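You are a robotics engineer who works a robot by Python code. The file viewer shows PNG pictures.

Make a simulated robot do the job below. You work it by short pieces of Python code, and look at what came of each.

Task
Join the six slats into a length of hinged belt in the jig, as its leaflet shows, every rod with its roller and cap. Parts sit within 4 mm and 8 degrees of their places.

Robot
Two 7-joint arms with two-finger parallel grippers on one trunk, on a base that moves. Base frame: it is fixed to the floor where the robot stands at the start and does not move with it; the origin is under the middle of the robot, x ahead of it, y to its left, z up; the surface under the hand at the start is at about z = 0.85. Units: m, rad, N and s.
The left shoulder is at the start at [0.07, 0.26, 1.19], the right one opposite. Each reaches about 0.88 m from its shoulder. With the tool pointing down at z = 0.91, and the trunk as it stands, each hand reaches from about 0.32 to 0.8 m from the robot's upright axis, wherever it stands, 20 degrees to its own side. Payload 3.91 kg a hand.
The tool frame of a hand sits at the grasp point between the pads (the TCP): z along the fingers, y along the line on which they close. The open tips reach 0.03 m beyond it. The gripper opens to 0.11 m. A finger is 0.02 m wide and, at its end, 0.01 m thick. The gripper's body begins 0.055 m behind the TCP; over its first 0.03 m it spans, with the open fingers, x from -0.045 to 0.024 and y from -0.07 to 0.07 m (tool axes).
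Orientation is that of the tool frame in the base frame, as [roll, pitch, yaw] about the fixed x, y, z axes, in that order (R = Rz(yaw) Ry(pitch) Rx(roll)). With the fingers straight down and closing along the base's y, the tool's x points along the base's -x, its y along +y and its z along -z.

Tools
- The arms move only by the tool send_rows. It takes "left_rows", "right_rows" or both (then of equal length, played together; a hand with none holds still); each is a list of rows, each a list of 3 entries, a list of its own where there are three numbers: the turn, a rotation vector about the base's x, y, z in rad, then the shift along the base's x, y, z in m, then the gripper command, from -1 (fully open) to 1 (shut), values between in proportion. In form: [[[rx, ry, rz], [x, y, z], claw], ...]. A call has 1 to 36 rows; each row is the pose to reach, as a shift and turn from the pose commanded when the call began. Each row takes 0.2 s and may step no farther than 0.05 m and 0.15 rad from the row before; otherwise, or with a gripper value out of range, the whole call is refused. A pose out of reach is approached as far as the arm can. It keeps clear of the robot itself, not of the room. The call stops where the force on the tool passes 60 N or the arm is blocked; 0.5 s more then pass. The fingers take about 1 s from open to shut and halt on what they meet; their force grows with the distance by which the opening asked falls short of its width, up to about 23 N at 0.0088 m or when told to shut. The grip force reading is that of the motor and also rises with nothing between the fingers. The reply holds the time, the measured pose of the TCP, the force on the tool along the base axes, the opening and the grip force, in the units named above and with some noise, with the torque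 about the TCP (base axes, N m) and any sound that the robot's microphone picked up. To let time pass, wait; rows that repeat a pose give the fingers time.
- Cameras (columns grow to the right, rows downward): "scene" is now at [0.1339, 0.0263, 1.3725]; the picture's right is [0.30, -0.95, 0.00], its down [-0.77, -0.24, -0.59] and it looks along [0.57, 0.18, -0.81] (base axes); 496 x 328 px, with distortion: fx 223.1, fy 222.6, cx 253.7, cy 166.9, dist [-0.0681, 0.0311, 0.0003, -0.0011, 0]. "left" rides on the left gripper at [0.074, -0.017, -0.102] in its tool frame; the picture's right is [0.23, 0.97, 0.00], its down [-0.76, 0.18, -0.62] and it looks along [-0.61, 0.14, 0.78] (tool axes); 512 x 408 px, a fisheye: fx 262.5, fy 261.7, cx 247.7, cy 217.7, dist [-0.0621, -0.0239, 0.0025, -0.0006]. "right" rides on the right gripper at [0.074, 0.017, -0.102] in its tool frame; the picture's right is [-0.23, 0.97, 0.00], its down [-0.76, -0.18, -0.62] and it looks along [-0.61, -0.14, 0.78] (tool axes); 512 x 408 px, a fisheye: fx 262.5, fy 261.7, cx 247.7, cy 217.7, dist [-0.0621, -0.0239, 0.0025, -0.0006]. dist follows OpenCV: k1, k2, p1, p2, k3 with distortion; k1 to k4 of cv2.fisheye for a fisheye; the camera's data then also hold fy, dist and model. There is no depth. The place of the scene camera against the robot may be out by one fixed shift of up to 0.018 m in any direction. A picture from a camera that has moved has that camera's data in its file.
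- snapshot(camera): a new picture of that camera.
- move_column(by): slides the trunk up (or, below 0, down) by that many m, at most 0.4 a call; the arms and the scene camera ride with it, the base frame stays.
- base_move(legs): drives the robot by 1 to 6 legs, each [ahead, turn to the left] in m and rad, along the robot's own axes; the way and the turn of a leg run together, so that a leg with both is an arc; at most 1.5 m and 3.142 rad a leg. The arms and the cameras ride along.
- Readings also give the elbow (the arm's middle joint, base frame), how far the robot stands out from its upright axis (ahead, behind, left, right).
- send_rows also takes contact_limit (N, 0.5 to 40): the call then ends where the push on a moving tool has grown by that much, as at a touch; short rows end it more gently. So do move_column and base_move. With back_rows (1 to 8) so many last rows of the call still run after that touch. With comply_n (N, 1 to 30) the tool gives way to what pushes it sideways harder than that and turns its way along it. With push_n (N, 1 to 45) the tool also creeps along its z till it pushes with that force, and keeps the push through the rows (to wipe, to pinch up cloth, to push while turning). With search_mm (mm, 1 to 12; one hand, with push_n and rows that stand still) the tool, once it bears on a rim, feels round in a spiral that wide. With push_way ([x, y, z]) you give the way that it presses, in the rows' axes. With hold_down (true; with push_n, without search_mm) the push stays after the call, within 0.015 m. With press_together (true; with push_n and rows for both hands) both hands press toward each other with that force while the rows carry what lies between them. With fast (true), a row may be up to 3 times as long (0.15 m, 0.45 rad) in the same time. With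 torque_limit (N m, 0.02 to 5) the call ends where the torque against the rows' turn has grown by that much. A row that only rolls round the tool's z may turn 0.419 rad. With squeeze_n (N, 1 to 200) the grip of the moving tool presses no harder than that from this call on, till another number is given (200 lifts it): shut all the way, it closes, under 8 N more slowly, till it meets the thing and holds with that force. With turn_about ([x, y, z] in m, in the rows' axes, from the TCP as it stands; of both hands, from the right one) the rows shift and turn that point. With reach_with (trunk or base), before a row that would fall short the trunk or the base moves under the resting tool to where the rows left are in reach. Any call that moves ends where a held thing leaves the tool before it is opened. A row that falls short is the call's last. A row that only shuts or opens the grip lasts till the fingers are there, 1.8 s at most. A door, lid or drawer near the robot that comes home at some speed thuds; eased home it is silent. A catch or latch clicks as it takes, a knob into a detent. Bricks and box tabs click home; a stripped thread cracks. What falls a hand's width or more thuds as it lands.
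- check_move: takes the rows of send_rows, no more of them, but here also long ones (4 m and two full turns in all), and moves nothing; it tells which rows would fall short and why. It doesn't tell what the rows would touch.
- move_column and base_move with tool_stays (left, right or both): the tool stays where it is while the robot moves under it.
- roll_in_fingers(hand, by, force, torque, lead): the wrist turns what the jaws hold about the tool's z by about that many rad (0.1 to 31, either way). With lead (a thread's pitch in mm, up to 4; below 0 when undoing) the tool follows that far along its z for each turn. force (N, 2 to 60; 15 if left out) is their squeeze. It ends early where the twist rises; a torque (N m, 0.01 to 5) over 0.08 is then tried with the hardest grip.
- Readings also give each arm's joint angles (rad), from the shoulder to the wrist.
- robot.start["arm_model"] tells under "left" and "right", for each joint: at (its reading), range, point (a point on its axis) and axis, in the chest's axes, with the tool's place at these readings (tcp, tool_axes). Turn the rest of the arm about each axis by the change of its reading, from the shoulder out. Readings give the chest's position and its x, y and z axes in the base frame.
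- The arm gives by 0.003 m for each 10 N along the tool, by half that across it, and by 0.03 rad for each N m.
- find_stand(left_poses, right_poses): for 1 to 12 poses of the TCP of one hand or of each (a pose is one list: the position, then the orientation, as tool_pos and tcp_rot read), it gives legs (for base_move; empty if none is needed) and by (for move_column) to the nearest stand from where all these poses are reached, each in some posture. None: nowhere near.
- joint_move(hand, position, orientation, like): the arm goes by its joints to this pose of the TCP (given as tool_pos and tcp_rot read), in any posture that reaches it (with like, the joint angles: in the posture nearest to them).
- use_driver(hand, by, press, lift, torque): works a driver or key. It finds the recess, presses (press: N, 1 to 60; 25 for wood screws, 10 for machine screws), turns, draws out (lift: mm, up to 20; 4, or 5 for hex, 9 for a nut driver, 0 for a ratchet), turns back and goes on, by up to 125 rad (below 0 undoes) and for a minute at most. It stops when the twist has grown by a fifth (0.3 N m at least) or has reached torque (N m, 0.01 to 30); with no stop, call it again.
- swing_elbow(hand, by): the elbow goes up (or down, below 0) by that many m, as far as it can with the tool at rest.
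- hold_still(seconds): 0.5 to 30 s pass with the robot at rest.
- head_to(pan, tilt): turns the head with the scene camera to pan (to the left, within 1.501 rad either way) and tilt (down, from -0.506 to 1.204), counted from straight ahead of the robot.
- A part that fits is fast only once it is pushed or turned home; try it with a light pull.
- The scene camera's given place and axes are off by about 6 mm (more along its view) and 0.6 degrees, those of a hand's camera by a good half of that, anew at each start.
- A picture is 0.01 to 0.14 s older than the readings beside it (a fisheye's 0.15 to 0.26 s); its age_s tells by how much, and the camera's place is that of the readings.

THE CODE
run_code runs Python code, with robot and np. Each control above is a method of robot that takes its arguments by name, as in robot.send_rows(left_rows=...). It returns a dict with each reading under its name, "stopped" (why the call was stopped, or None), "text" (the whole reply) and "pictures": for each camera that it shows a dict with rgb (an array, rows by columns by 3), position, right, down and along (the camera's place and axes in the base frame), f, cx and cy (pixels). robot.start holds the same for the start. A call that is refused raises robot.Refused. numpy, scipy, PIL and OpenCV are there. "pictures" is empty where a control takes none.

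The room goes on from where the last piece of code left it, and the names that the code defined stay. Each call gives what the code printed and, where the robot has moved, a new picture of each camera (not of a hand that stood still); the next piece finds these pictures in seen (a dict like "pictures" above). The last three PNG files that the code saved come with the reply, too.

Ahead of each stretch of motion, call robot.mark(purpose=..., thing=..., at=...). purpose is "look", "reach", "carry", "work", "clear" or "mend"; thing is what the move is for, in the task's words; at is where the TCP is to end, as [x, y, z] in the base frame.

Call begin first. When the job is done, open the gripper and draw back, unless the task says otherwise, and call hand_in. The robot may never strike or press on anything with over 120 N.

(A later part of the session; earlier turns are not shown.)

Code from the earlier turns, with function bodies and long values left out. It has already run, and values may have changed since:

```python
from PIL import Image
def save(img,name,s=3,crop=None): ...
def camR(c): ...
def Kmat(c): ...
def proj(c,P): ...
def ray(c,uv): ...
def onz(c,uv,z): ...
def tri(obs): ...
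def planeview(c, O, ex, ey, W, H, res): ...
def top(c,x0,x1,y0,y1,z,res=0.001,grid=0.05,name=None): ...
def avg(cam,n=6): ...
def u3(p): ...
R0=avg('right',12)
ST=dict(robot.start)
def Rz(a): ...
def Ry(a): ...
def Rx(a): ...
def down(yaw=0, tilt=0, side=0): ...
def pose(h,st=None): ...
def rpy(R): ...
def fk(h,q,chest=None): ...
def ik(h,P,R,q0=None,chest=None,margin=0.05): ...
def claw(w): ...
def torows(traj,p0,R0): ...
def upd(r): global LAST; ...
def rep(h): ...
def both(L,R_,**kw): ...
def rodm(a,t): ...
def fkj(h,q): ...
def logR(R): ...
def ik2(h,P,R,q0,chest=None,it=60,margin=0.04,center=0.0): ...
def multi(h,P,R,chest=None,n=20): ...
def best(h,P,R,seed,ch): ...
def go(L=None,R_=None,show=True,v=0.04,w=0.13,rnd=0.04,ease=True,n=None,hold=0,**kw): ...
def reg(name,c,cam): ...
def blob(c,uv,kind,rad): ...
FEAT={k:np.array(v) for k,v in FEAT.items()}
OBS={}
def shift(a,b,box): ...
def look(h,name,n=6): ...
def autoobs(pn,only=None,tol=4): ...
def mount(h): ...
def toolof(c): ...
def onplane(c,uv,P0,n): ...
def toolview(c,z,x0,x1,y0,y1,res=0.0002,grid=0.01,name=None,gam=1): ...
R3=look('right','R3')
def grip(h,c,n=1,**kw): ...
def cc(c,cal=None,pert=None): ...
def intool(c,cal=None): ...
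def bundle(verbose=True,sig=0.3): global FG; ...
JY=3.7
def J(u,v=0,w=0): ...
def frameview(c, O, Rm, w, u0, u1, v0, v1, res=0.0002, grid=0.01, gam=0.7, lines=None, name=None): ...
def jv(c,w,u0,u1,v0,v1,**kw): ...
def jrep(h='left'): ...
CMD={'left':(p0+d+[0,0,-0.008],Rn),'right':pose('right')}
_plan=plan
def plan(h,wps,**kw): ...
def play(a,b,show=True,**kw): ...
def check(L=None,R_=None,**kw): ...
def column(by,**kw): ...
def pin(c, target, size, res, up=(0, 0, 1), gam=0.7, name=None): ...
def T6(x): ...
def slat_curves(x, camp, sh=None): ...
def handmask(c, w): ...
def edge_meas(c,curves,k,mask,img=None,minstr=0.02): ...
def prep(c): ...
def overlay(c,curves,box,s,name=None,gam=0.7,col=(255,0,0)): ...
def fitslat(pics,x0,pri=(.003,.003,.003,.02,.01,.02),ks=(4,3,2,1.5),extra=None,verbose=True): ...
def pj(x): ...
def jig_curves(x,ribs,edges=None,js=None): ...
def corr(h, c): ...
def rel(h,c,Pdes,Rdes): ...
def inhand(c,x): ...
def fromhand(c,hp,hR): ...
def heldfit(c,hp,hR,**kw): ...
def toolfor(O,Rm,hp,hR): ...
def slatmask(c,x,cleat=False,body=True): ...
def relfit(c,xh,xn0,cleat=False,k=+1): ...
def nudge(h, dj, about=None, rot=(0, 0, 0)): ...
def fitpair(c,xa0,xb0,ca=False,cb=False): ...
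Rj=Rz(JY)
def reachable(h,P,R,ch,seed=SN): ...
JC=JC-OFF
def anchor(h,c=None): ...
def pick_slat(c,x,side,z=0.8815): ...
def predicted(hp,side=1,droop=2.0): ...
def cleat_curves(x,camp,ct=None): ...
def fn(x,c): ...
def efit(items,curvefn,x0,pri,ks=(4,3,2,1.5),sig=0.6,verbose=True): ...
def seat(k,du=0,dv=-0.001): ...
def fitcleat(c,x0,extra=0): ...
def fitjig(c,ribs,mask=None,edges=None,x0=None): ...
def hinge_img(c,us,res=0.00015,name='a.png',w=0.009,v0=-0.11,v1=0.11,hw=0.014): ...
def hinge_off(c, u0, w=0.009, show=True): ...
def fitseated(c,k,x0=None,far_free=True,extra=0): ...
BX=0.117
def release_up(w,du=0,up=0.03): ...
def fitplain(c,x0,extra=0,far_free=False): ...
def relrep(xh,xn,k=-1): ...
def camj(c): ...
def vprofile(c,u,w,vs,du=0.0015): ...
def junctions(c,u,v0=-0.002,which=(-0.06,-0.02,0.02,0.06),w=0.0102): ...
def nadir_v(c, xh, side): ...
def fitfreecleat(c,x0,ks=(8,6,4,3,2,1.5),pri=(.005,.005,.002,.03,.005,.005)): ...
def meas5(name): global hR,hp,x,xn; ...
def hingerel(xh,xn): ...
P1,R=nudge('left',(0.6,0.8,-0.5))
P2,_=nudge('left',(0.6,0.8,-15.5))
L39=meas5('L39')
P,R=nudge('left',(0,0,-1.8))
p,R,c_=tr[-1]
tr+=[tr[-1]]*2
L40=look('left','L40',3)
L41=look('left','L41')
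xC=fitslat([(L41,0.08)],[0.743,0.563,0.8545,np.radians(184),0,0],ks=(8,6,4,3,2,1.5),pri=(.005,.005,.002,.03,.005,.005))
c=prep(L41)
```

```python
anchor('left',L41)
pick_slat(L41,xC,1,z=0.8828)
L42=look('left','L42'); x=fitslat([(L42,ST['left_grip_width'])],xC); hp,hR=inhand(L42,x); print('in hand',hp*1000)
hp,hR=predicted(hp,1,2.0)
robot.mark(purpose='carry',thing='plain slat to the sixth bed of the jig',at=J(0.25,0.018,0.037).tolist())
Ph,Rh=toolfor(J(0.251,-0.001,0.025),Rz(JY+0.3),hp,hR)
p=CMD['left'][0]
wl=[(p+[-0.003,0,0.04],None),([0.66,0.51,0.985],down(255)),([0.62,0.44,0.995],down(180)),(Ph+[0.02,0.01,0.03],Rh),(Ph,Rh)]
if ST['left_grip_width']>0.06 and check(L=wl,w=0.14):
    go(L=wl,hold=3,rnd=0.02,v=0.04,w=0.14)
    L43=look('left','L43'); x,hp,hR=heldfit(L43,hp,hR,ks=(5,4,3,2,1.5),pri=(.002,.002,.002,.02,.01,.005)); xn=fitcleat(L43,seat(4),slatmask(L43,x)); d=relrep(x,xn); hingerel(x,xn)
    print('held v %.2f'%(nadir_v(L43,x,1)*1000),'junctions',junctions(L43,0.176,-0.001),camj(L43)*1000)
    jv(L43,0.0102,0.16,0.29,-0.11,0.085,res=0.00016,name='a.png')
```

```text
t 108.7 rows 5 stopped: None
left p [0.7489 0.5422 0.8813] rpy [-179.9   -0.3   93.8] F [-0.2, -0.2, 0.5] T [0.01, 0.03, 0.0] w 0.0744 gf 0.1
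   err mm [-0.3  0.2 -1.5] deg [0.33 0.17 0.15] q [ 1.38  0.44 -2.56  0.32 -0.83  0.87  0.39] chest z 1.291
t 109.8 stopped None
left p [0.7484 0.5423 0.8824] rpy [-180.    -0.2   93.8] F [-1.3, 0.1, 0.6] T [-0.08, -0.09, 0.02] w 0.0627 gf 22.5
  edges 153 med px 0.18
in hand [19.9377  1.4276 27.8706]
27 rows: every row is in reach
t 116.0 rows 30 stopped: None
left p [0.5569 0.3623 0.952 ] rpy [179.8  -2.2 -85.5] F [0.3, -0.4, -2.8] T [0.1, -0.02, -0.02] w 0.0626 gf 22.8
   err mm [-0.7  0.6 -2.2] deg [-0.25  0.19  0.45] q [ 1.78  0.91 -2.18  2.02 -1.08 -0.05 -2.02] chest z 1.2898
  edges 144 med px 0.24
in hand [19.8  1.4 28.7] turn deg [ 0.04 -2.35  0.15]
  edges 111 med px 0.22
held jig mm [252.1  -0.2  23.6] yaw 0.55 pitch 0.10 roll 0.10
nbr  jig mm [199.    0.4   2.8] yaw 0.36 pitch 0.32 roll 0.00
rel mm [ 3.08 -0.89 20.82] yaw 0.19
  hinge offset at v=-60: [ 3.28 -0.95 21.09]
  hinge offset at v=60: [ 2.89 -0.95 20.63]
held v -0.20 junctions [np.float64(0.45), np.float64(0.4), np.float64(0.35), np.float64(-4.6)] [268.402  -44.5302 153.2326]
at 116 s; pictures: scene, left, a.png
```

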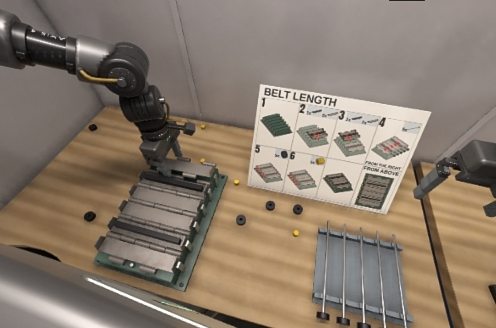

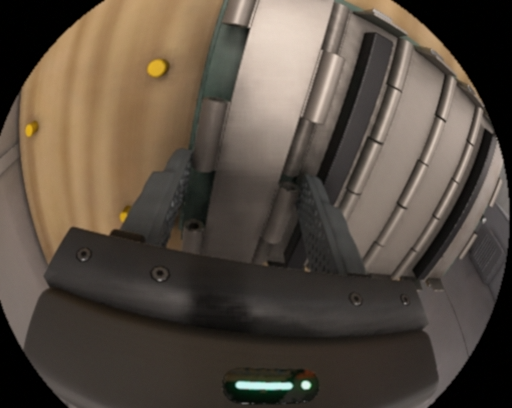

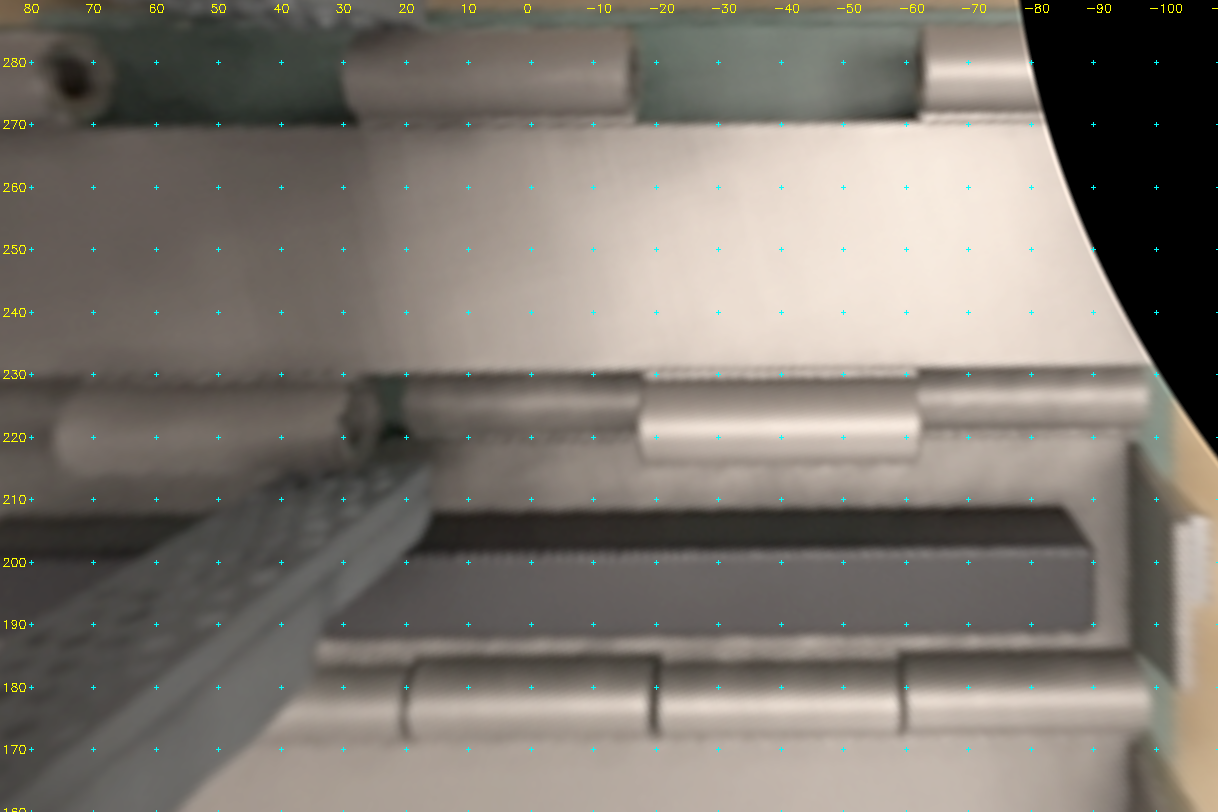

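```python
def meas6(name):
    global x,hp,hR,xn
    c=look('left',name); x,hp,hR=heldfit(c,hp,hR,pri=(.002,.002,.002,.02,.01,.005)); xn=fitcleat(c,xn,slatmask(c,x)); relrep(x,xn); hingerel(x,xn)
    print('held v %.2f'%(nadir_v(c,x,1)*1000),'junctions',junctions(c,0.176,-0.001)); return c
P,R=nudge('left',(-1.7,1.0,-5.3),x[:3],(0.1,0,-0.2))
go(L=[(P,R)],v=0.003,hold=3)
L44=meas6('L44')
```

```text
t 117.5 rows 7 stopped: None
left p [0.5561 0.3639 0.946 ] rpy [179.8  -2.1 -86.2] F [0.0, -0.4, -3.4] T [0.08, 0.01, 0.01] w 0.0626 gf 23.4
   err mm [ 0.2  1.4 -2.9] deg [-0.18  0.19  0.02] q [ 1.77  0.91 -2.19  2.02 -1.07 -0.06 -2.03] chest z 1.2898
  edges 146 med px 0.22
in hand [19.9  1.4 28.8] turn deg [ 0.05 -2.43  0.14]
  edges 106 med px 0.22
held jig mm [248.    1.3  17.5] yaw 0.11 pitch 0.44 roll 0.16
nbr  jig mm [197.4   0.5   2.9] yaw 0.45 pitch 0.34 roll 0.01
rel mm [ 0.63  0.4  14.62] yaw -0.34
  hinge offset at v=-60: [ 0.27  0.56 14.59]
  hinge offset at v=60: [ 0.98  0.56 14.81]
held v 1.30 junctions [np.float64(0.4), np.float64(0.2), np.float64(-0.1), np.float64(3.45)]
at 118 s; pictures: scene, left
```

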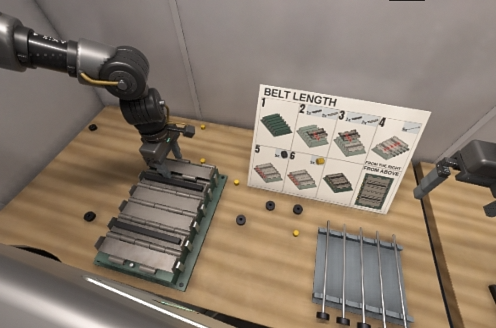

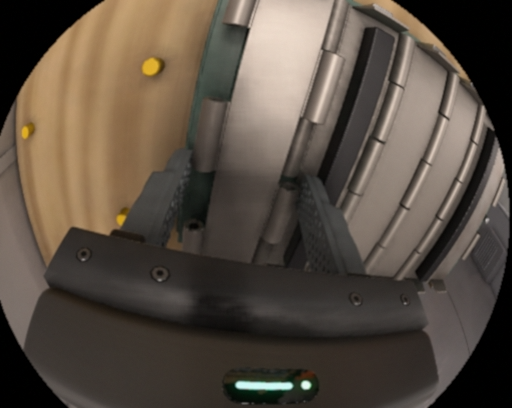

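```python
P1,R=nudge('left',(0.8,-0.5,-0.5),x[:3],(0,0,0.2)); P2=P1+[0,0,-0.007]
play([(P1,R,1.0)]+_plan('left',[(P2,R)],p0=P1,R0=R,v=0.002)+[(P2,R,1.0)]*2,None,contact_limit=5)
L45=meas6('L45')
```

```text
t 119.5 rows 9 stopped: None
left p [0.5565 0.3614 0.9394] rpy [179.8  -2.1 -86.2] F [0.2, 0.1, -3.4] T [0.06, 0.02, 0.02] w 0.0626 gf 23.6
   err mm [-0.2 -0.7 -2. ] deg [-0.18  0.19 -0.18] q [ 1.75  0.9  -2.19  2.   -1.06 -0.07 -2.03] chest z 1.2898
  edges 148 med px 0.20
in hand [19.9  1.5 28.8] turn deg [ 0.08 -2.54  0.22]
  edges 101 med px 0.16
held jig mm [248.6   0.1  11.1] yaw -0.07 pitch 0.48 roll 0.18
nbr  jig mm [196.4   0.4   2.8] yaw 0.35 pitch 0.32 roll 0.02
rel mm [ 2.21 -0.57  8.24] yaw -0.43
  hinge offset at v=-60: [ 1.76 -0.37  8.15]
  hinge offset at v=60: [ 2.66 -0.37  8.49]
held v 0.13 junctions [np.float64(0.55), np.float64(0.55), np.float64(0.75), np.float64(3.45)]
at 120 s; pictures: scene, left
```

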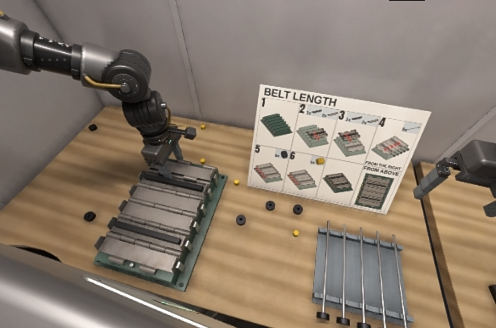

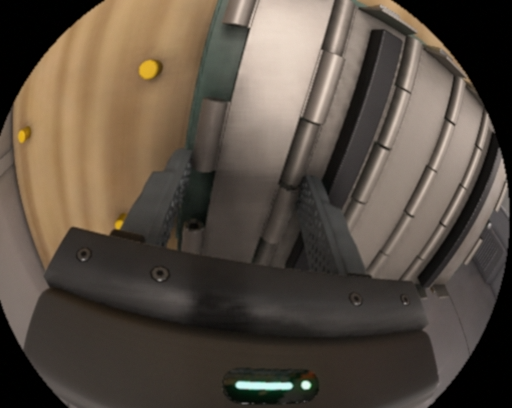

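```python
P,R=nudge('left',(-1.0,0.2,-1.2),x[:3],(0,0,0.35))
robot.mark(purpose='clear',thing='plain slat',at=[0.556,0.362,0.99])
play([(P,R,1.0)]*2+[(P,R,claw(0.0646))]*4,None)
L46=look('left','L46'); hinge_off(L46,0.226); hinge_off(L46,0.176); hinge_off(L46,0.127); hinge_img(L46,[0.226,0.176])
```

```text
t 121.0 rows 6 stopped: None
left p [0.5549 0.3626 0.9387] rpy [-179.9   -1.9  -85.6] F [0.2, 0.6, 0.2] T [0.02, -0.01, -0.01] w 0.0647 gf 0.1
   err mm [-0.7  0.4 -1.5] deg [ 0.02 -0.15  0.06] q [ 1.75  0.91 -2.19  2.01 -1.06 -0.09 -2.02] chest z 1.2898
hinge 226: far minus near mm {-61: (0.5, np.float64(1.0)), -21: (0.6, np.float64(1.0)), 19: (1.6, np.float64(0.99)), 59: (1.2, np.float64(1.0))}
hinge 176: far minus near mm {-61: (-0.6, np.float64(1.0)), -21: (-0.5, np.float64(1.0))}
hinge 127: far minus near mm {-61: (-0.2, np.float64(1.0)), -21: (-0.3, np.float64(1.0)), 19: (-0.5, np.float64(1.0))}
at 121 s; pictures: scene, a.png
```

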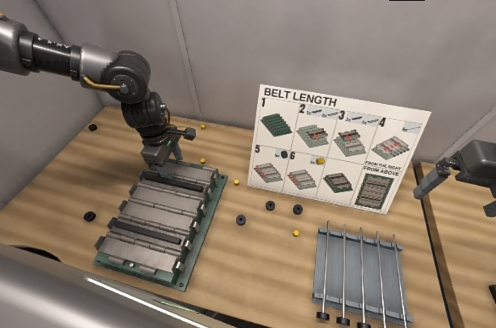

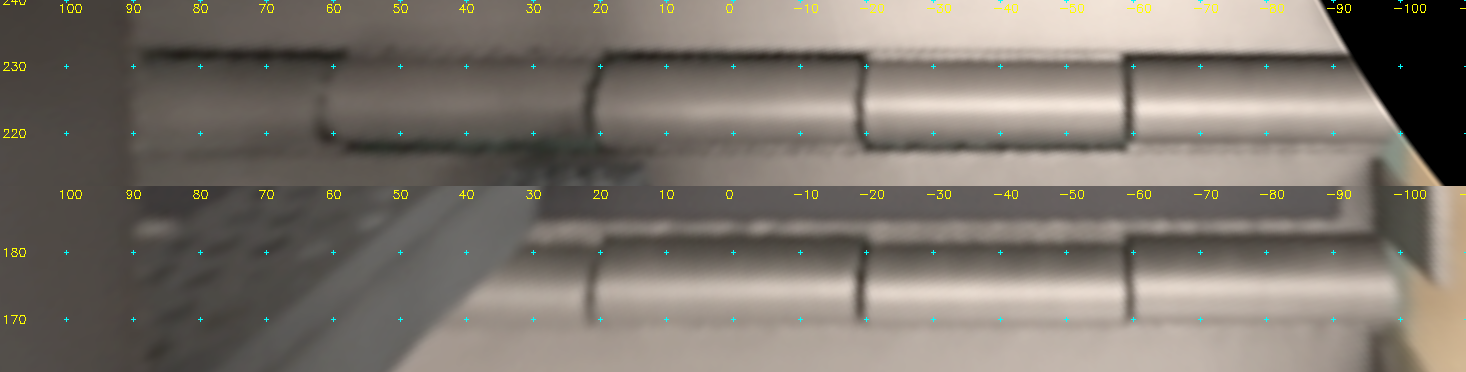

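```python
R5=look('right','R5')
a=top(cc(R3),0.29,0.58,-0.35,-0.08,0.885,res=0.0004,grid=0.02); b=top(cc(R5),0.29,0.58,-0.35,-0.08,0.885,res=0.0004,grid=0.02)
Image.fromarray(np.hstack([a,b])).save('a.png')
pin(R3,[0.545,-0.26,0.885],(0.12,0.06),0.0001,up=(1,0,0),name='b.png')
print(cc(R3)['position'],cc(R5)['position'])
```

```text
[ 0.4944 -0.2891  1.1313] [ 0.6132 -0.2872  1.224 ]
at 121 s; pictures: a.png, b.png
```

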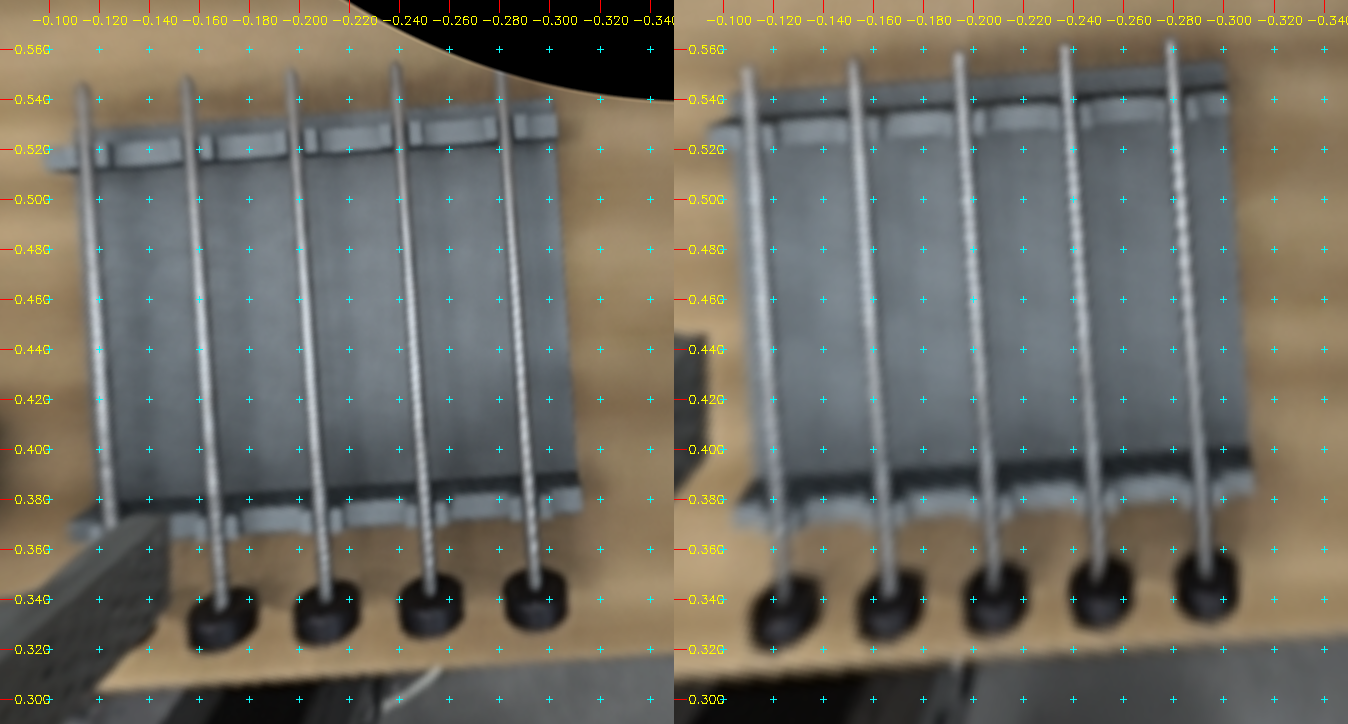

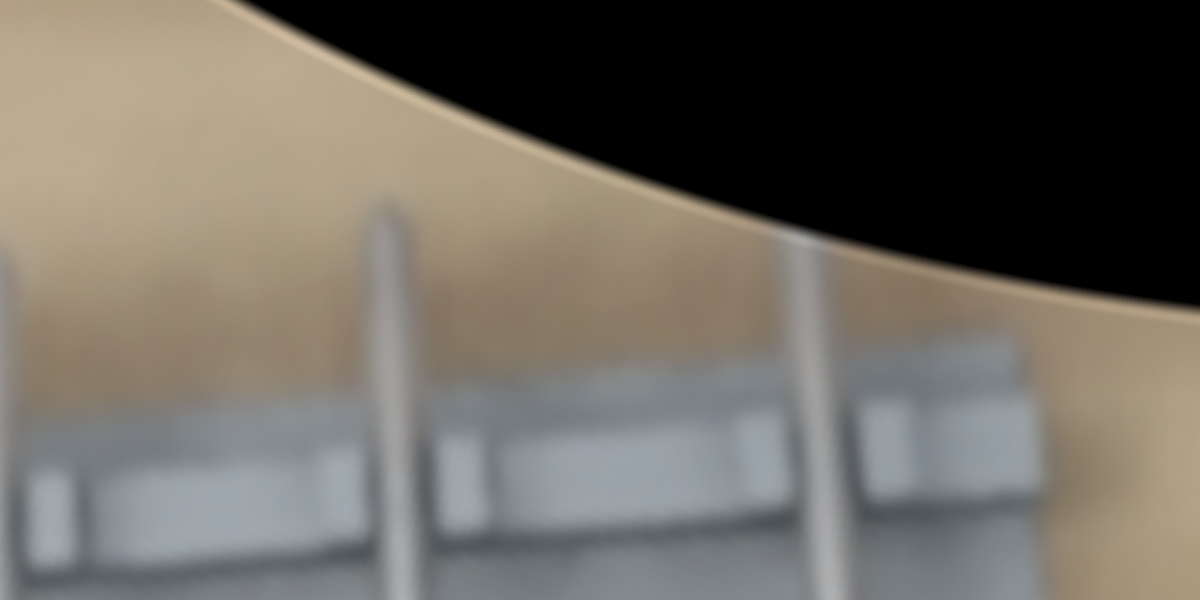

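```python
def rodpose(G,psi,al,zt=0.022):
    R=down(psi+180,-al); return np.array(G)-zt*R[:,2],R
def bestm(h,P,R,seeds,ch):
    res=[best(h,P,R,s,ch) for s in seeds]; return min(res,key=lambda r:r[:2])
SR=[[1.8,0.3,-2.0,2.0,-1.0,0.0,0],[1.0,0.8,-1.5,2.0,-0.5,-0.5,0]]
al=42
PO=[('pick1',*rodpose([0.412,-0.108,0.868],3,al)),('pick5',*rodpose([0.421,-0.288,0.868],3,al)),('pre1',*rodpose(J(0.025,-0.25,0.004),93.7,al)),('pre5',*rodpose(J(0.225,-0.25,0.004),93.7,al)),('in1',*rodpose(J(0.025,-0.115,0.004),93.7,al)),('in5',*rodpose(J(0.225,-0.115,0.004),93.7,al))]
for bx in (0.117,0.05,0.0):
    for z in (1.19,1.29,1.38):
        print(bx,z,' '.join('%s %.3f/m%.2f'%(nm,b[0],-b[1]) for nm,P,R in PO for b in [bestm('right',P,R,SR,[bx,0,z])]))
for nm,P,R in PO: b=bestm('right',P,R,SR,[0,0,1.29]); print(nm,b[2].round(2),b[3].round(2))
```

```text
0.117 1.19 pick1 0.076/m0.04 pick5 0.119/m0.04 pre1 0.002/m0.04 pre5 0.000/m0.60 in1 0.000/m0.15 in5 0.000/m0.33
0.117 1.29 pick1 0.000/m0.07 pick5 0.011/m0.04 pre1 0.000/m0.22 pre5 0.000/m0.67 in1 0.000/m0.27 in5 0.000/m0.32
0.117 1.38 pick1 0.000/m0.19 pick5 0.000/m0.27 pre1 0.000/m0.46 pre5 0.000/m0.65 in1 0.000/m0.36 in5 0.000/m0.29
0.05 1.19 pick1 0.028/m0.04 pick5 0.066/m0.04 pre1 0.000/m0.18 pre5 0.000/m0.65 in1 0.000/m0.27 in5 0.000/m0.30
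0.05 1.29 pick1 0.000/m0.19 pick5 0.000/m0.10 pre1 0.000/m0.36 pre5 0.000/m0.63 in1 0.000/m0.34 in5 0.000/m0.28
0.05 1.38 pick1 0.000/m0.36 pick5 0.000/m0.40 pre1 0.000/m0.59 pre5 0.000/m0.57 in1 0.000/m0.37 in5 0.000/m0.21
0.0 1.19 pick1 0.000/m0.04 pick5 0.027/m0.04 pre1 0.000/m0.32 pre5 0.000/m0.61 in1 0.000/m0.33 in5 0.000/m0.25
0.0 1.29 pick1 0.000/m0.28 pick5 0.000/m0.20 pre1 0.000/m0.49 pre5 0.000/m0.57 in1 0.000/m0.36 in5 0.000/m0.20
0.0 1.38 pick1 0.000/m0.50 pick5 0.000/m0.47 pre1 0.000/m0.70 pre5 0.000/m0.49 in1 0.000/m0.37 in5 0.000/m0.08
pick1 [ 0.68  0.53 -1.54  2.24 -0.28 -1.68 -1.36] [ 0.29 -0.42  1.03]
pick5 [ 0.4   1.04 -1.33  2.31  0.32 -1.19 -2.04] [ 0.16 -0.57  1.09]
pre1 [ 1.06  0.32 -1.57  2.02 -0.83 -0.43 -1.87] [ 0.39 -0.35  1.11]
pre5 [ 1.26  0.17 -1.61  1.28 -0.77  0.14 -2.16] [ 0.43 -0.29  1.17]
in1 [ 1.06 -0.04 -1.59  1.72 -0.82 -0.46 -1.82] [ 0.4  -0.21  1.11]
in5 [ 1.31 -0.2  -1.78  0.93 -0.64  0.23 -2.02] [ 0.42 -0.16  1.19]
at 121 s; pictures: none, as the robot has not moved
```

```python
def virtcam(h,P,R,ref):
    t=intool(ref); o=dict(t); o['position']=np.array(P)+R@t['position']
    for k in('right','down','along'): o[k]=R@t[k]
    return o
mk=handmask(L46,0.002)
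for (u,v,w,yaw,tl) in ((0.25,0,0.07,184,25),(0.26,-0.01,0.08,184,30),(0.27,-0.02,0.08,200,25),(0.28,-0.03,0.075,190,30)):
    P=J(u,v,w); R=down(yaw,tl); o=virtcam('left',P,R,L46)
    uv=proj(o,np.array([J(0.025+0.05*k,vv,0.004) for k in range(5) for vv in(-0.10,-0.15)]))
    print((u,v,w,yaw,tl),(Rj.T@(o['position']-JC)*1000).round(),uv.round().astype(int).tolist(),[int(mk[int(b),int(a)]) if 0<=a<512 and 0<=b<408 else 2 for a,b in uv],reachable('left',P,R,[BX,0,1.38]))
```

```text
(0.25, 0, 0.07, 184, 25) [355.  14. 130.] [[286, 252], [318, 257], [300, 240], [334, 246], [318, 224], [355, 231], [340, 202], [380, 212], [369, 172], [410, 188]] [1, 0, 1, 0, 0, 0, 0, 0, 0, 0] 0.000/m0.23
(0.26, -0.01, 0.08, 184, 30) [370.   5. 131.] [[280, 232], [311, 238], [292, 221], [327, 227], [308, 206], [345, 214], [328, 186], [369, 197], [355, 159], [398, 175]] [1, 0, 1, 0, 0, 0, 0, 0, 0, 0] 0.000/m0.21
(0.27, -0.02, 0.08, 200, 25) [367.  23. 140.] [[221, 243], [251, 251], [236, 232], [268, 242], [254, 219], [289, 231], [279, 201], [316, 216], [310, 179], [348, 198]] [1, 1, 1, 1, 1, 1, 1, 0, 0, 0] 0.000/m0.26
(0.28, -0.03, 0.075, 190, 30) [387.  -4. 126.] [[245, 235], [275, 241], [256, 225], [290, 233], [270, 212], [307, 221], [289, 195], [330, 207], [314, 172], [358, 188]] [1, 1, 1, 1, 1, 0, 1, 0, 0, 0] 0.000/m0.22
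at 121 s; pictures: none, as the robot has not moved
```

```python
P,R=nudge('left',(0.3,0,0.5))
column(0.09)
def rod_guess(i):
    tip=np.array([0.5505+0.0028*i,-0.1005-0.045*i,0.868]); return tip,3.4
tip,psi=rod_guess(0)
for c in (R3,R5,R0): print(c['name'],onz(cc(c),proj(cc(R3),[0.547,-0.113,0.885]),0.868) if c is R3 else '')
G=tip-0.13*np.array([np.cos(np.radians(psi)),np.sin(np.radians(psi)),0])
Pr,Rr=rodpose(G+[0,0,0.04],psi,42)
wl=[(J(0.25,0.015,0.10),down(150,10),claw(0.02)),(J(0.25,0.015,0.07),down(181,26),claw(0.002))]
wr=[(Pr+[0.03,-0.04,0.10],down(182,-30),claw(0.05)),(Pr,Rr,claw(0.022))]
anchor('right'); anchor('left')
check(L=wl,R_=wr); check(R_=wr+[(Pr-[0,0,0.04],Rr)])
```

```text
t 122.7 column stopped None chest [0.117, 0.0006, 1.3775]
R3 [ 0.5506 -0.1008  0.868 ]
R5 
R0 
14 rows: right hand would fall short: row 5, 6, 7, 8, 9, 10, 11, 12, 13, 14 (row 5: joint 3, 4 at its end (1 is at the shoulder); short by 0.029 m and 0.07 rad; another posture of the arm reaches the last pose; with reach_with the robot looks for a place from which the rows are in reach)
12 rows: right hand would fall short: row 4, 5, 6, 7, 8, 9, 10, 11, 12 (row 4: joint 3, 4 at its end (1 is at the shoulder); short by 0.029 m and 0.07 rad; another posture of the arm reaches the last pose; with reach_with the robot looks for a place from which the rows are in reach)
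at 123 s; pictures: scene, right, left
```

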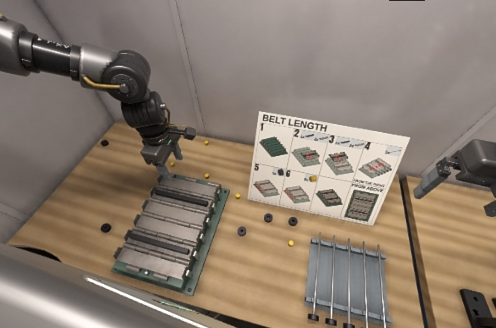

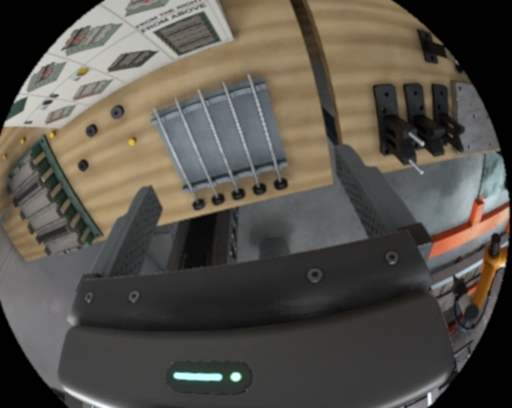

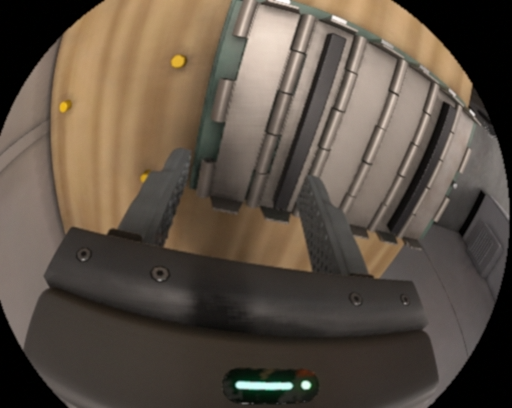

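```python
L47=look('left','L47')
for k in range(5): hinge_off(L47,0.0255+0.05*k)
for mid in ([([0.52,-0.14,1.0],down(183,-15),claw(0.05))],[([0.53,-0.14,0.99],down(183,-35),claw(0.05))],[([0.55,-0.16,1.05],down(183,-25),claw(0.05)),([0.48,-0.11,0.95],Rr)]):
    wr=mid+[(Pr,Rr,claw(0.022))]
    check(R_=wr+[(Pr-[0,0,0.04],Rr)])
print(bestm('right',Pr,Rr,SR,ST['chest position']))
```

```text
hinge 26: far minus near mm {-61: (0.5, np.float64(1.0)), -21: (0.4, np.float64(1.0)), 19: (0.5, np.float64(1.0)), 59: (1.3, np.float64(1.0))}
hinge 76: far minus near mm {-61: (0.1, np.float64(1.0)), -21: (-0.1, np.float64(1.0)), 19: (-0.3, np.float64(1.0)), 59: (-0.4, np.float64(1.0))}
hinge 126: far minus near mm {-61: (-0.3, np.float64(1.0)), -21: (-0.3, np.float64(1.0)), 19: (-0.4, np.float64(1.0))}
hinge 176: far minus near mm {-61: (-0.6, np.float64(1.0)), -21: (-0.6, np.float64(1.0)), 19: (-0.7, np.float64(1.0))}
hinge 226: far minus near mm {-61: (0.5, np.float64(1.0)), -21: (0.6, np.float64(1.0)), 19: (0.8, np.float64(1.0)), 59: (1.1, np.float64(1.0))}
13 rows: right hand would fall short: row 10, 11, 12, 13 (row 10: joint 3, 5 at its end (1 is at the shoulder); short by 0.025 m and 0.087 rad; another posture of the arm reaches the last pose; with reach_with the robot looks for a place from which the rows are in reach)
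13 rows: right hand would fall short: row 9, 10, 11, 12, 13 (row 9: joint 3, 5 at its end (1 is at the shoulder); short by 0.039 m and 0.052 rad; another posture of the arm reaches the last pose; with reach_with the robot looks for a place from which the rows are in reach)
13 rows: right hand would fall short: row 8, 9, 10, 11, 12, 13 (row 8: joint 3, 5 at its end (1 is at the shoulder); short by 0.007 m and 0.017 rad; another posture of the arm reaches the last pose; with reach_with the robot looks for a place from which the rows are in reach)
(np.float64(0.0), np.float64(-0.12434485056204703), array([ 0.6626,  0.4263, -1.8399,  2.2566, -0.6514, -1.8828, -0.7457]), array([ 0.3999, -0.389 ,  1.091 ]))
at 123 s; pictures: scene
```

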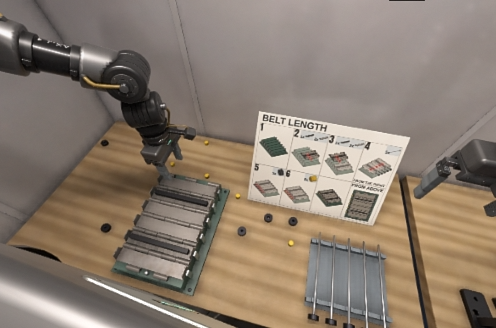

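```python
def chk(h,poses):
    r=robot.check_move(**{h+'_rows':torows([(p,R,0) for p,R in poses],*CMD[h])}); return r['text'][:230]
def cycle(i,k,al,L=0.112,vend=-0.135,alp=45):
    tip,psi=rod_guess(i); G=tip-L*np.array([np.cos(np.radians(psi)),np.sin(np.radians(psi)),0]); u=0.025+0.05*k
    pre=J(u,-0.108-L,0.004)
    return [rodpose(G+[0,0,0.04],psi,al),rodpose(G,psi,al),rodpose(G+[0,0,0.045],psi,al),rodpose((G+pre)/2+[0,0,0.04],48,al),rodpose(pre,93.7,al),rodpose(J(u,vend,0.004),93.7,al),rodpose(J(u,vend-0.13,0.02),93.7,alp),rodpose(J(u,-0.115,0.0),93.7,alp),rodpose(J(u,-0.2,0.05),93.7,alp)]
for al in (30,25,20):
    st=[(np.array([0.52,-0.14,1.0]),down(183,-15))]
    print(al,chk('right',st+cycle(0,0,al)+cycle(1,1,al)+cycle(2,2,al)))
    print(al,chk('right',st+cycle(0,2,al)+cycle(3,3,al)+cycle(4,4,al)))
    print([np.round(bestm('right',P,R,SR,ST['chest position'])[2][[2,3,4,5]],2).tolist() for P,R in (cycle(0,0,al)[1],cycle(4,0,al)[1],cycle(0,0,al)[5],cycle(0,4,al)[5])])
```

```text
30 right hand would fall short: row 2, 3, 4, 5, 14, 15, 16, 17, 18, 19, 20, 23, 24, 25, 26, 27, 28 (row 2: joint 3, 5 at its end (1 is at the shoulder); short by 0.022 m and 0.052 rad; another posture of the arm reaches the last pose
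30 right hand would fall short: row 2, 3, 4, 5, 12, 14, 15, 16, 17, 18, 19, 20 (row 2: joint 3, 5 at its end (1 is at the shoulder); short by 0.022 m and 0.052 rad; another posture of the arm reaches the last pose; with reach_with th
[[-1.66, 2.15, -0.28, -1.61], [-2.03, 2.23, 0.56, -1.16], [-1.74, 1.74, -0.98, -0.76], [-1.66, 1.2, -0.86, -0.25]]
25 right hand would fall short: row 11, 13, 22 (row 11: joint 3, 5 at its end (1 is at the shoulder); short by 0.051 m and 0.279 rad; another posture of the arm reaches the last pose; with reach_with the robot looks for a place from 
25 every row is in reach
[[-0.92, 2.14, -0.76, -1.62], [-1.51, 2.23, -0.38, -1.16], [-1.78, 1.7, -1.09, -0.72], [-1.68, 1.15, -0.95, -0.26]]
20 every row is in reach
20 every row is in reach
[[-2.35, 2.11, -1.32, -0.94], [-1.6, 2.22, -0.85, -1.08], [-1.82, 1.65, -1.17, -0.65], [-1.7, 1.07, -1.02, -0.25]]
at 123 s; pictures: scene
```

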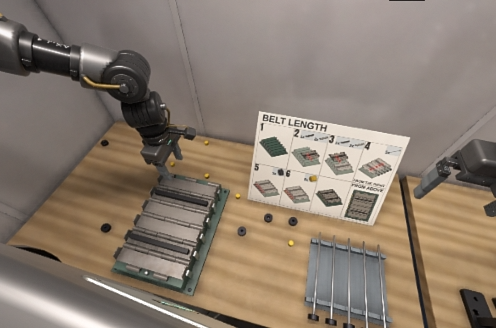

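```python
AL=20; LG=0.095
tip,psi=rod_guess(0); G=tip-LG*np.array([np.cos(np.radians(psi)),np.sin(np.radians(psi)),0])
Pr,Rr=rodpose(G+[0,0,0.035],psi,AL)
wr=[([0.50,-0.14,1.03],down(183,-12),claw(0.04)),(Pr,Rr,claw(0.022))]
robot.mark(purpose='reach',thing='first rod',at=rodpose(G,psi,AL)[0].tolist())
if check(L=wl,R_=wr):
    go(L=wl,R_=wr,hold=2)
    R6=look('right','R6'); L48=look('left','L48')
    save(np.clip((R6['rgb']/255.)**0.8*255,0,255).astype(np.uint8),'a.png',3,(0,0,512,300))
    save(np.clip((L48['rgb']/255.)**0.8*255,0,255).astype(np.uint8),'b.png',5,(220,110,460,290))
```

```text
14 rows: every row is in reach
t 126.4 rows 16 stopped: None
left p [0.5554 0.3575 0.9725] rpy [-179.9   25.7    1. ] F [0.0, 0.1, -0.3] T [0.01, -0.01, 0.0] w 0.0 gf 17.7
   err mm [-0.2  0.9  1.7] deg [ 0.09 -0.27 -0.01] q [ 1.52  0.64 -2.13  1.49 -1.28  0.34 -0.74] chest z 1.3789
right p [ 0.4464 -0.1063  0.9244] rpy [-179.9  -20.3    3.6] F [0.1, -0.3, 0.2] T [-0.03, 0.01, 0.03] w 0.0217 gf 0.2
   err mm [-1.8  0.3  0.7] deg [ 0.16 -0.27  0.2 ] q [ 1.38 -0.09 -2.36  2.19 -1.29 -0.87  0.74] chest z 1.3789
at 126 s; pictures: scene, right, left, a.png, b.png
```

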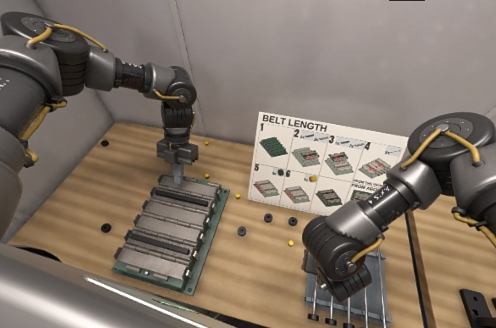

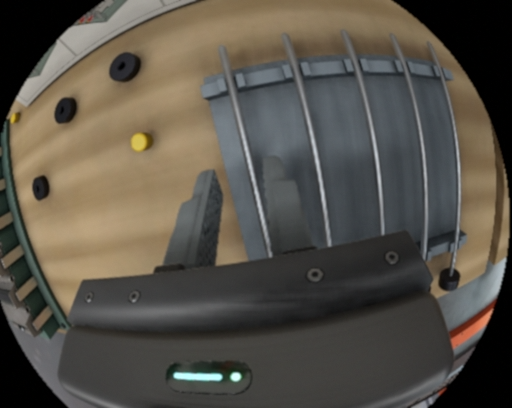

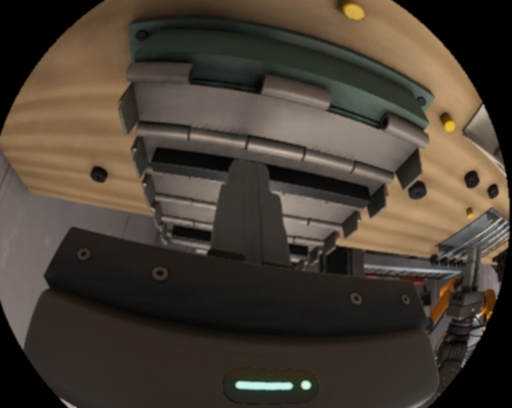

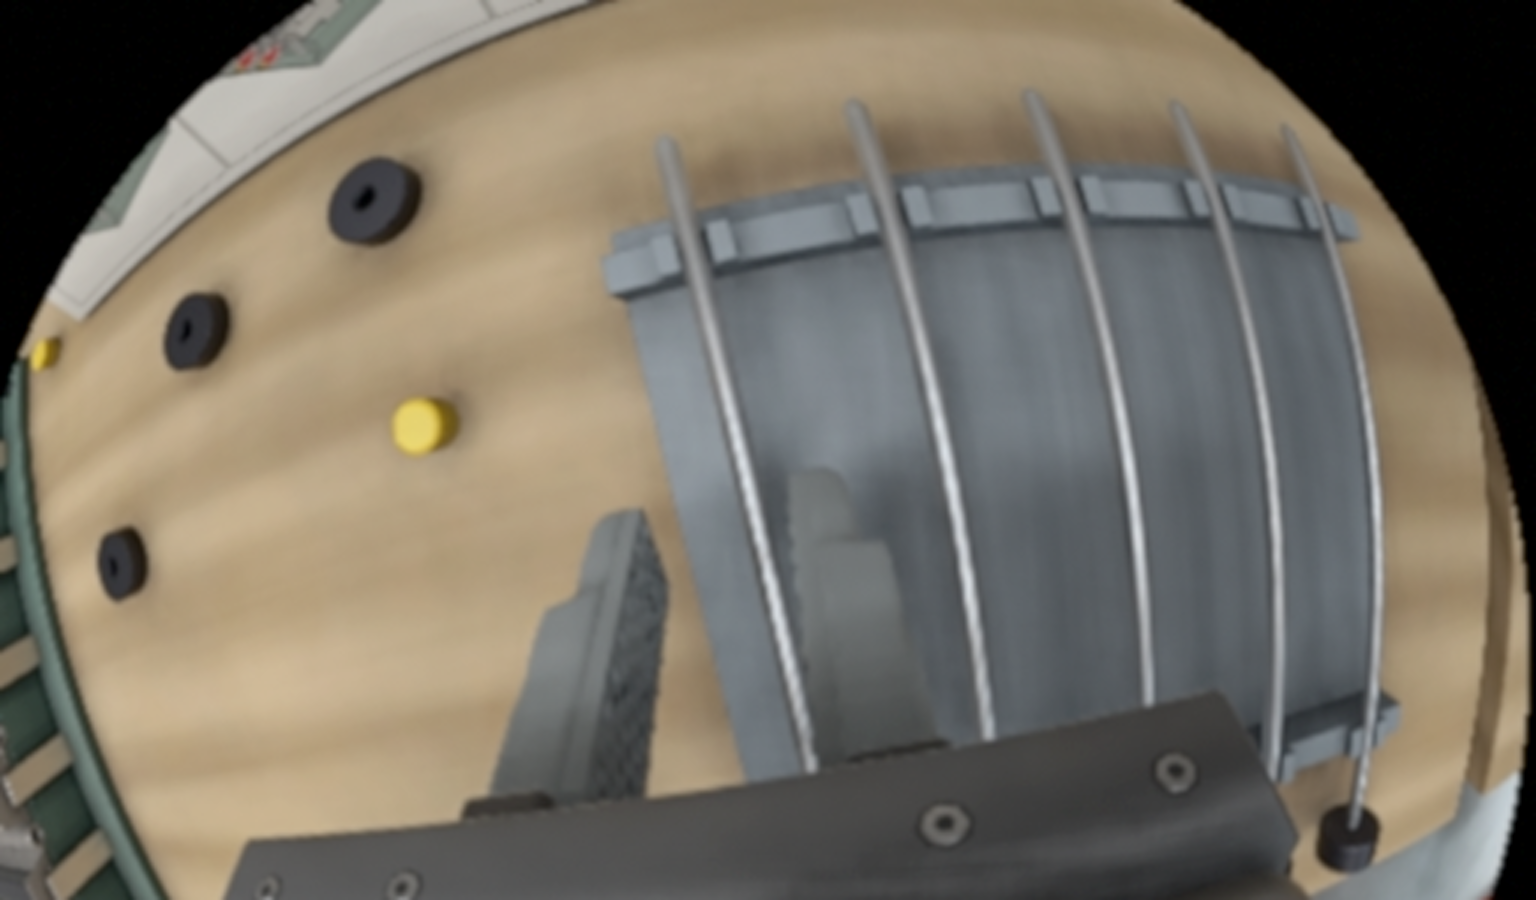

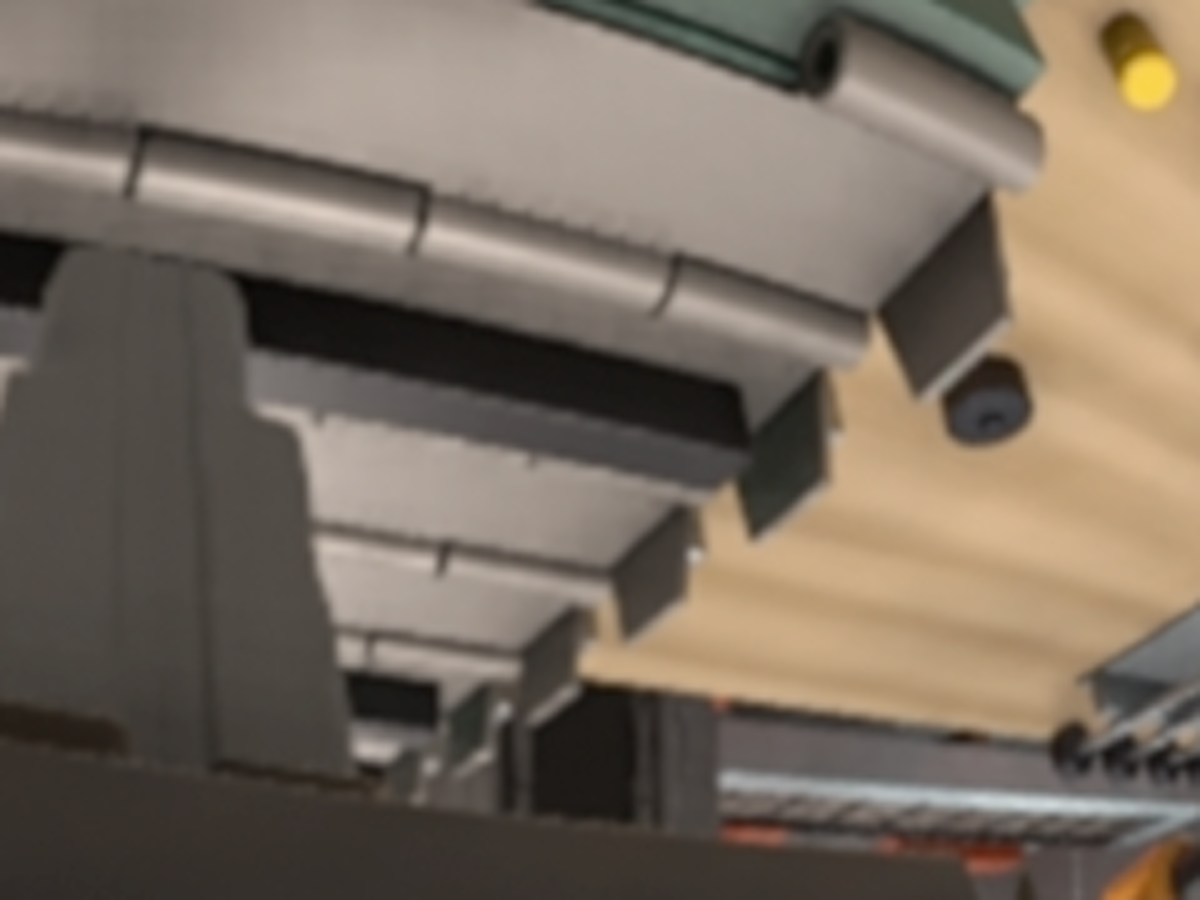

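```python
RS=dict(r=0.003,len=0.226)
def rod_curves(tip,d,camp,s0=0.008,s1=0.12,n=30,r=None):
    # d: unit vector from the head toward the tip
    r=r or RS['r']; P=np.array(tip)-np.linspace(s0,s1,n)[:,None]*d
    nn=np.cross(d,np.array(tip)-camp); nn/=np.linalg.norm(nn)
    return [P+r*nn,P-r*nn]
def dirv(yaw,pitch): return np.array([np.cos(yaw)*np.cos(pitch),np.sin(yaw)*np.cos(pitch),np.sin(pitch)])
def fn(x,c):
    out=[]; off=x[7:10] if c['name']=='R3' else (x[10:13] if c['name']=='R0' else 0)
    for i in range(5):
        d=dirv(x[2],0); tip=np.array([0.5505,x[0],x[1]])+i*x[3]*np.array([d[1],-d[0],0])+off
        out+=rod_curves(tip,d,c['position'],0.04,0.165,r=x[4])
    return out
its=[(prep(R6),handmask(R6,0.022)),(prep(R3),handmask(R3,0.11)),(prep(R0),handmask(R0,0.11))]
xx=efit(its,fn,[-0.1005,0.868,np.radians(3.4),0.045,0.003,0,0]+[0]*6,[.003,.004,.02,.002,.001,1,1]+[.001]*6,ks=(4,3,2,2)); print(xx[:2],np.degrees(xx[2]),xx[3:5]*1000,xx[7:]*1000)
autoobs('R6',['r1','r2','r3','c1'],tol=8)
for f in ('r1','r2','r3','c1'):
    if ('R6',f) in OBS: print(f,(onz(cc(R6),OBS[('R6',f)],FEAT[f][2])-FEAT[f])*1000)
o=cc(R6); a=top(o,0.52,0.57,-0.17,-0.08,xx[1],res=0.0001,grid=0.01,name='a.png')
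```

```text
edges 846 med px 0.26
[-0.1024  0.8719] 3.9059150408260734 [44.3075  1.3859] [-0.0091  0.1315 -0.3554 -0.0049  0.0768 -0.0839]
R6 [('r1', np.float64(0.8)), ('r2', np.float64(1.2)), ('r3', np.float64(2.2)), ('c1', np.float64(1.9))]
r1 [0.4983 1.8862 0.    ]
r2 [0.3975 1.9462 0.    ]
r3 [0.9332 2.2693 0.    ]
c1 [1.161  1.2873 0.    ]
at 126 s; pictures: a.png
```

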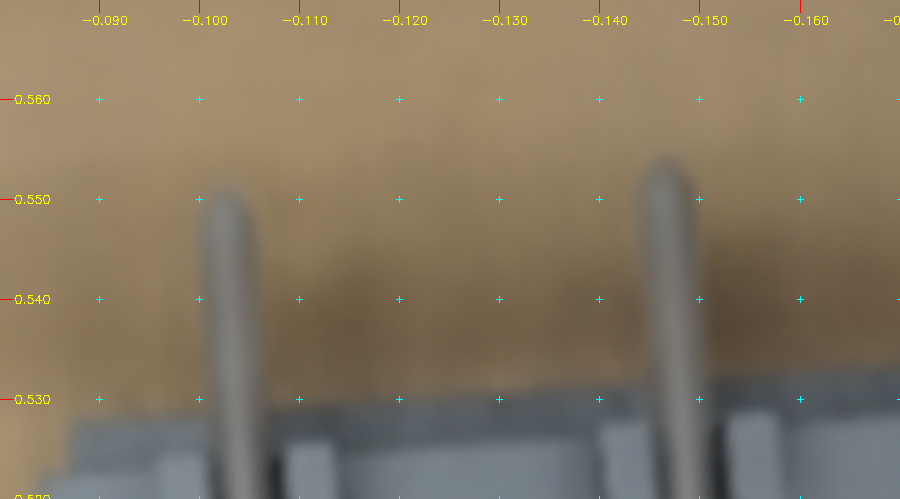

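```python
for k in [k for k in OBS if k[0]=='R6']: del OBS[k]
def pick_rod(c,tip,psi):
    G=np.array(tip)-LG*dirv(np.radians(psi),0); P,R=rodpose(G,psi,AL)
    P=P+(CMD['right'][0]-toolof(c)[0])*[1,1,0.5]
    go(R_=[(P+[0,0,0.012],R),(P,R,claw(0.018))],v=0.012,rnd=0.006); grip('right',1.0)
pick_rod(R6,[0.5508,-0.1022,0.8695],3.7)
R7=look('right','R7'); save(np.clip((R7['rgb']/255.)**0.8*255,0,255).astype(np.uint8),'a.png',5,(130,0,350,200))
```

```text
t 127.7 rows 5 stopped: None
right p [ 0.4483 -0.1108  0.8904] rpy [-180.   -20.3    3.6] F [0.4, 0.3, -0.3] T [0.01, -0.02, 0.03] w 0.0188 gf 0.0
   err mm [-0.6 -1.3  0.6] deg [ 0.05 -0.28 -0.14] q [ 1.3  -0.03 -2.38  2.09 -1.2  -0.93  0.58] chest z 1.3789
t 128.5 stopped None
right p [ 0.4477 -0.1114  0.8895] rpy [-180.   -20.3    3.7] F [-0.2, -1.8, -0.3] T [-0.02, 0.01, 0.1] w 0.0055 gf 23.3
at 129 s; pictures: scene, right, a.png
```

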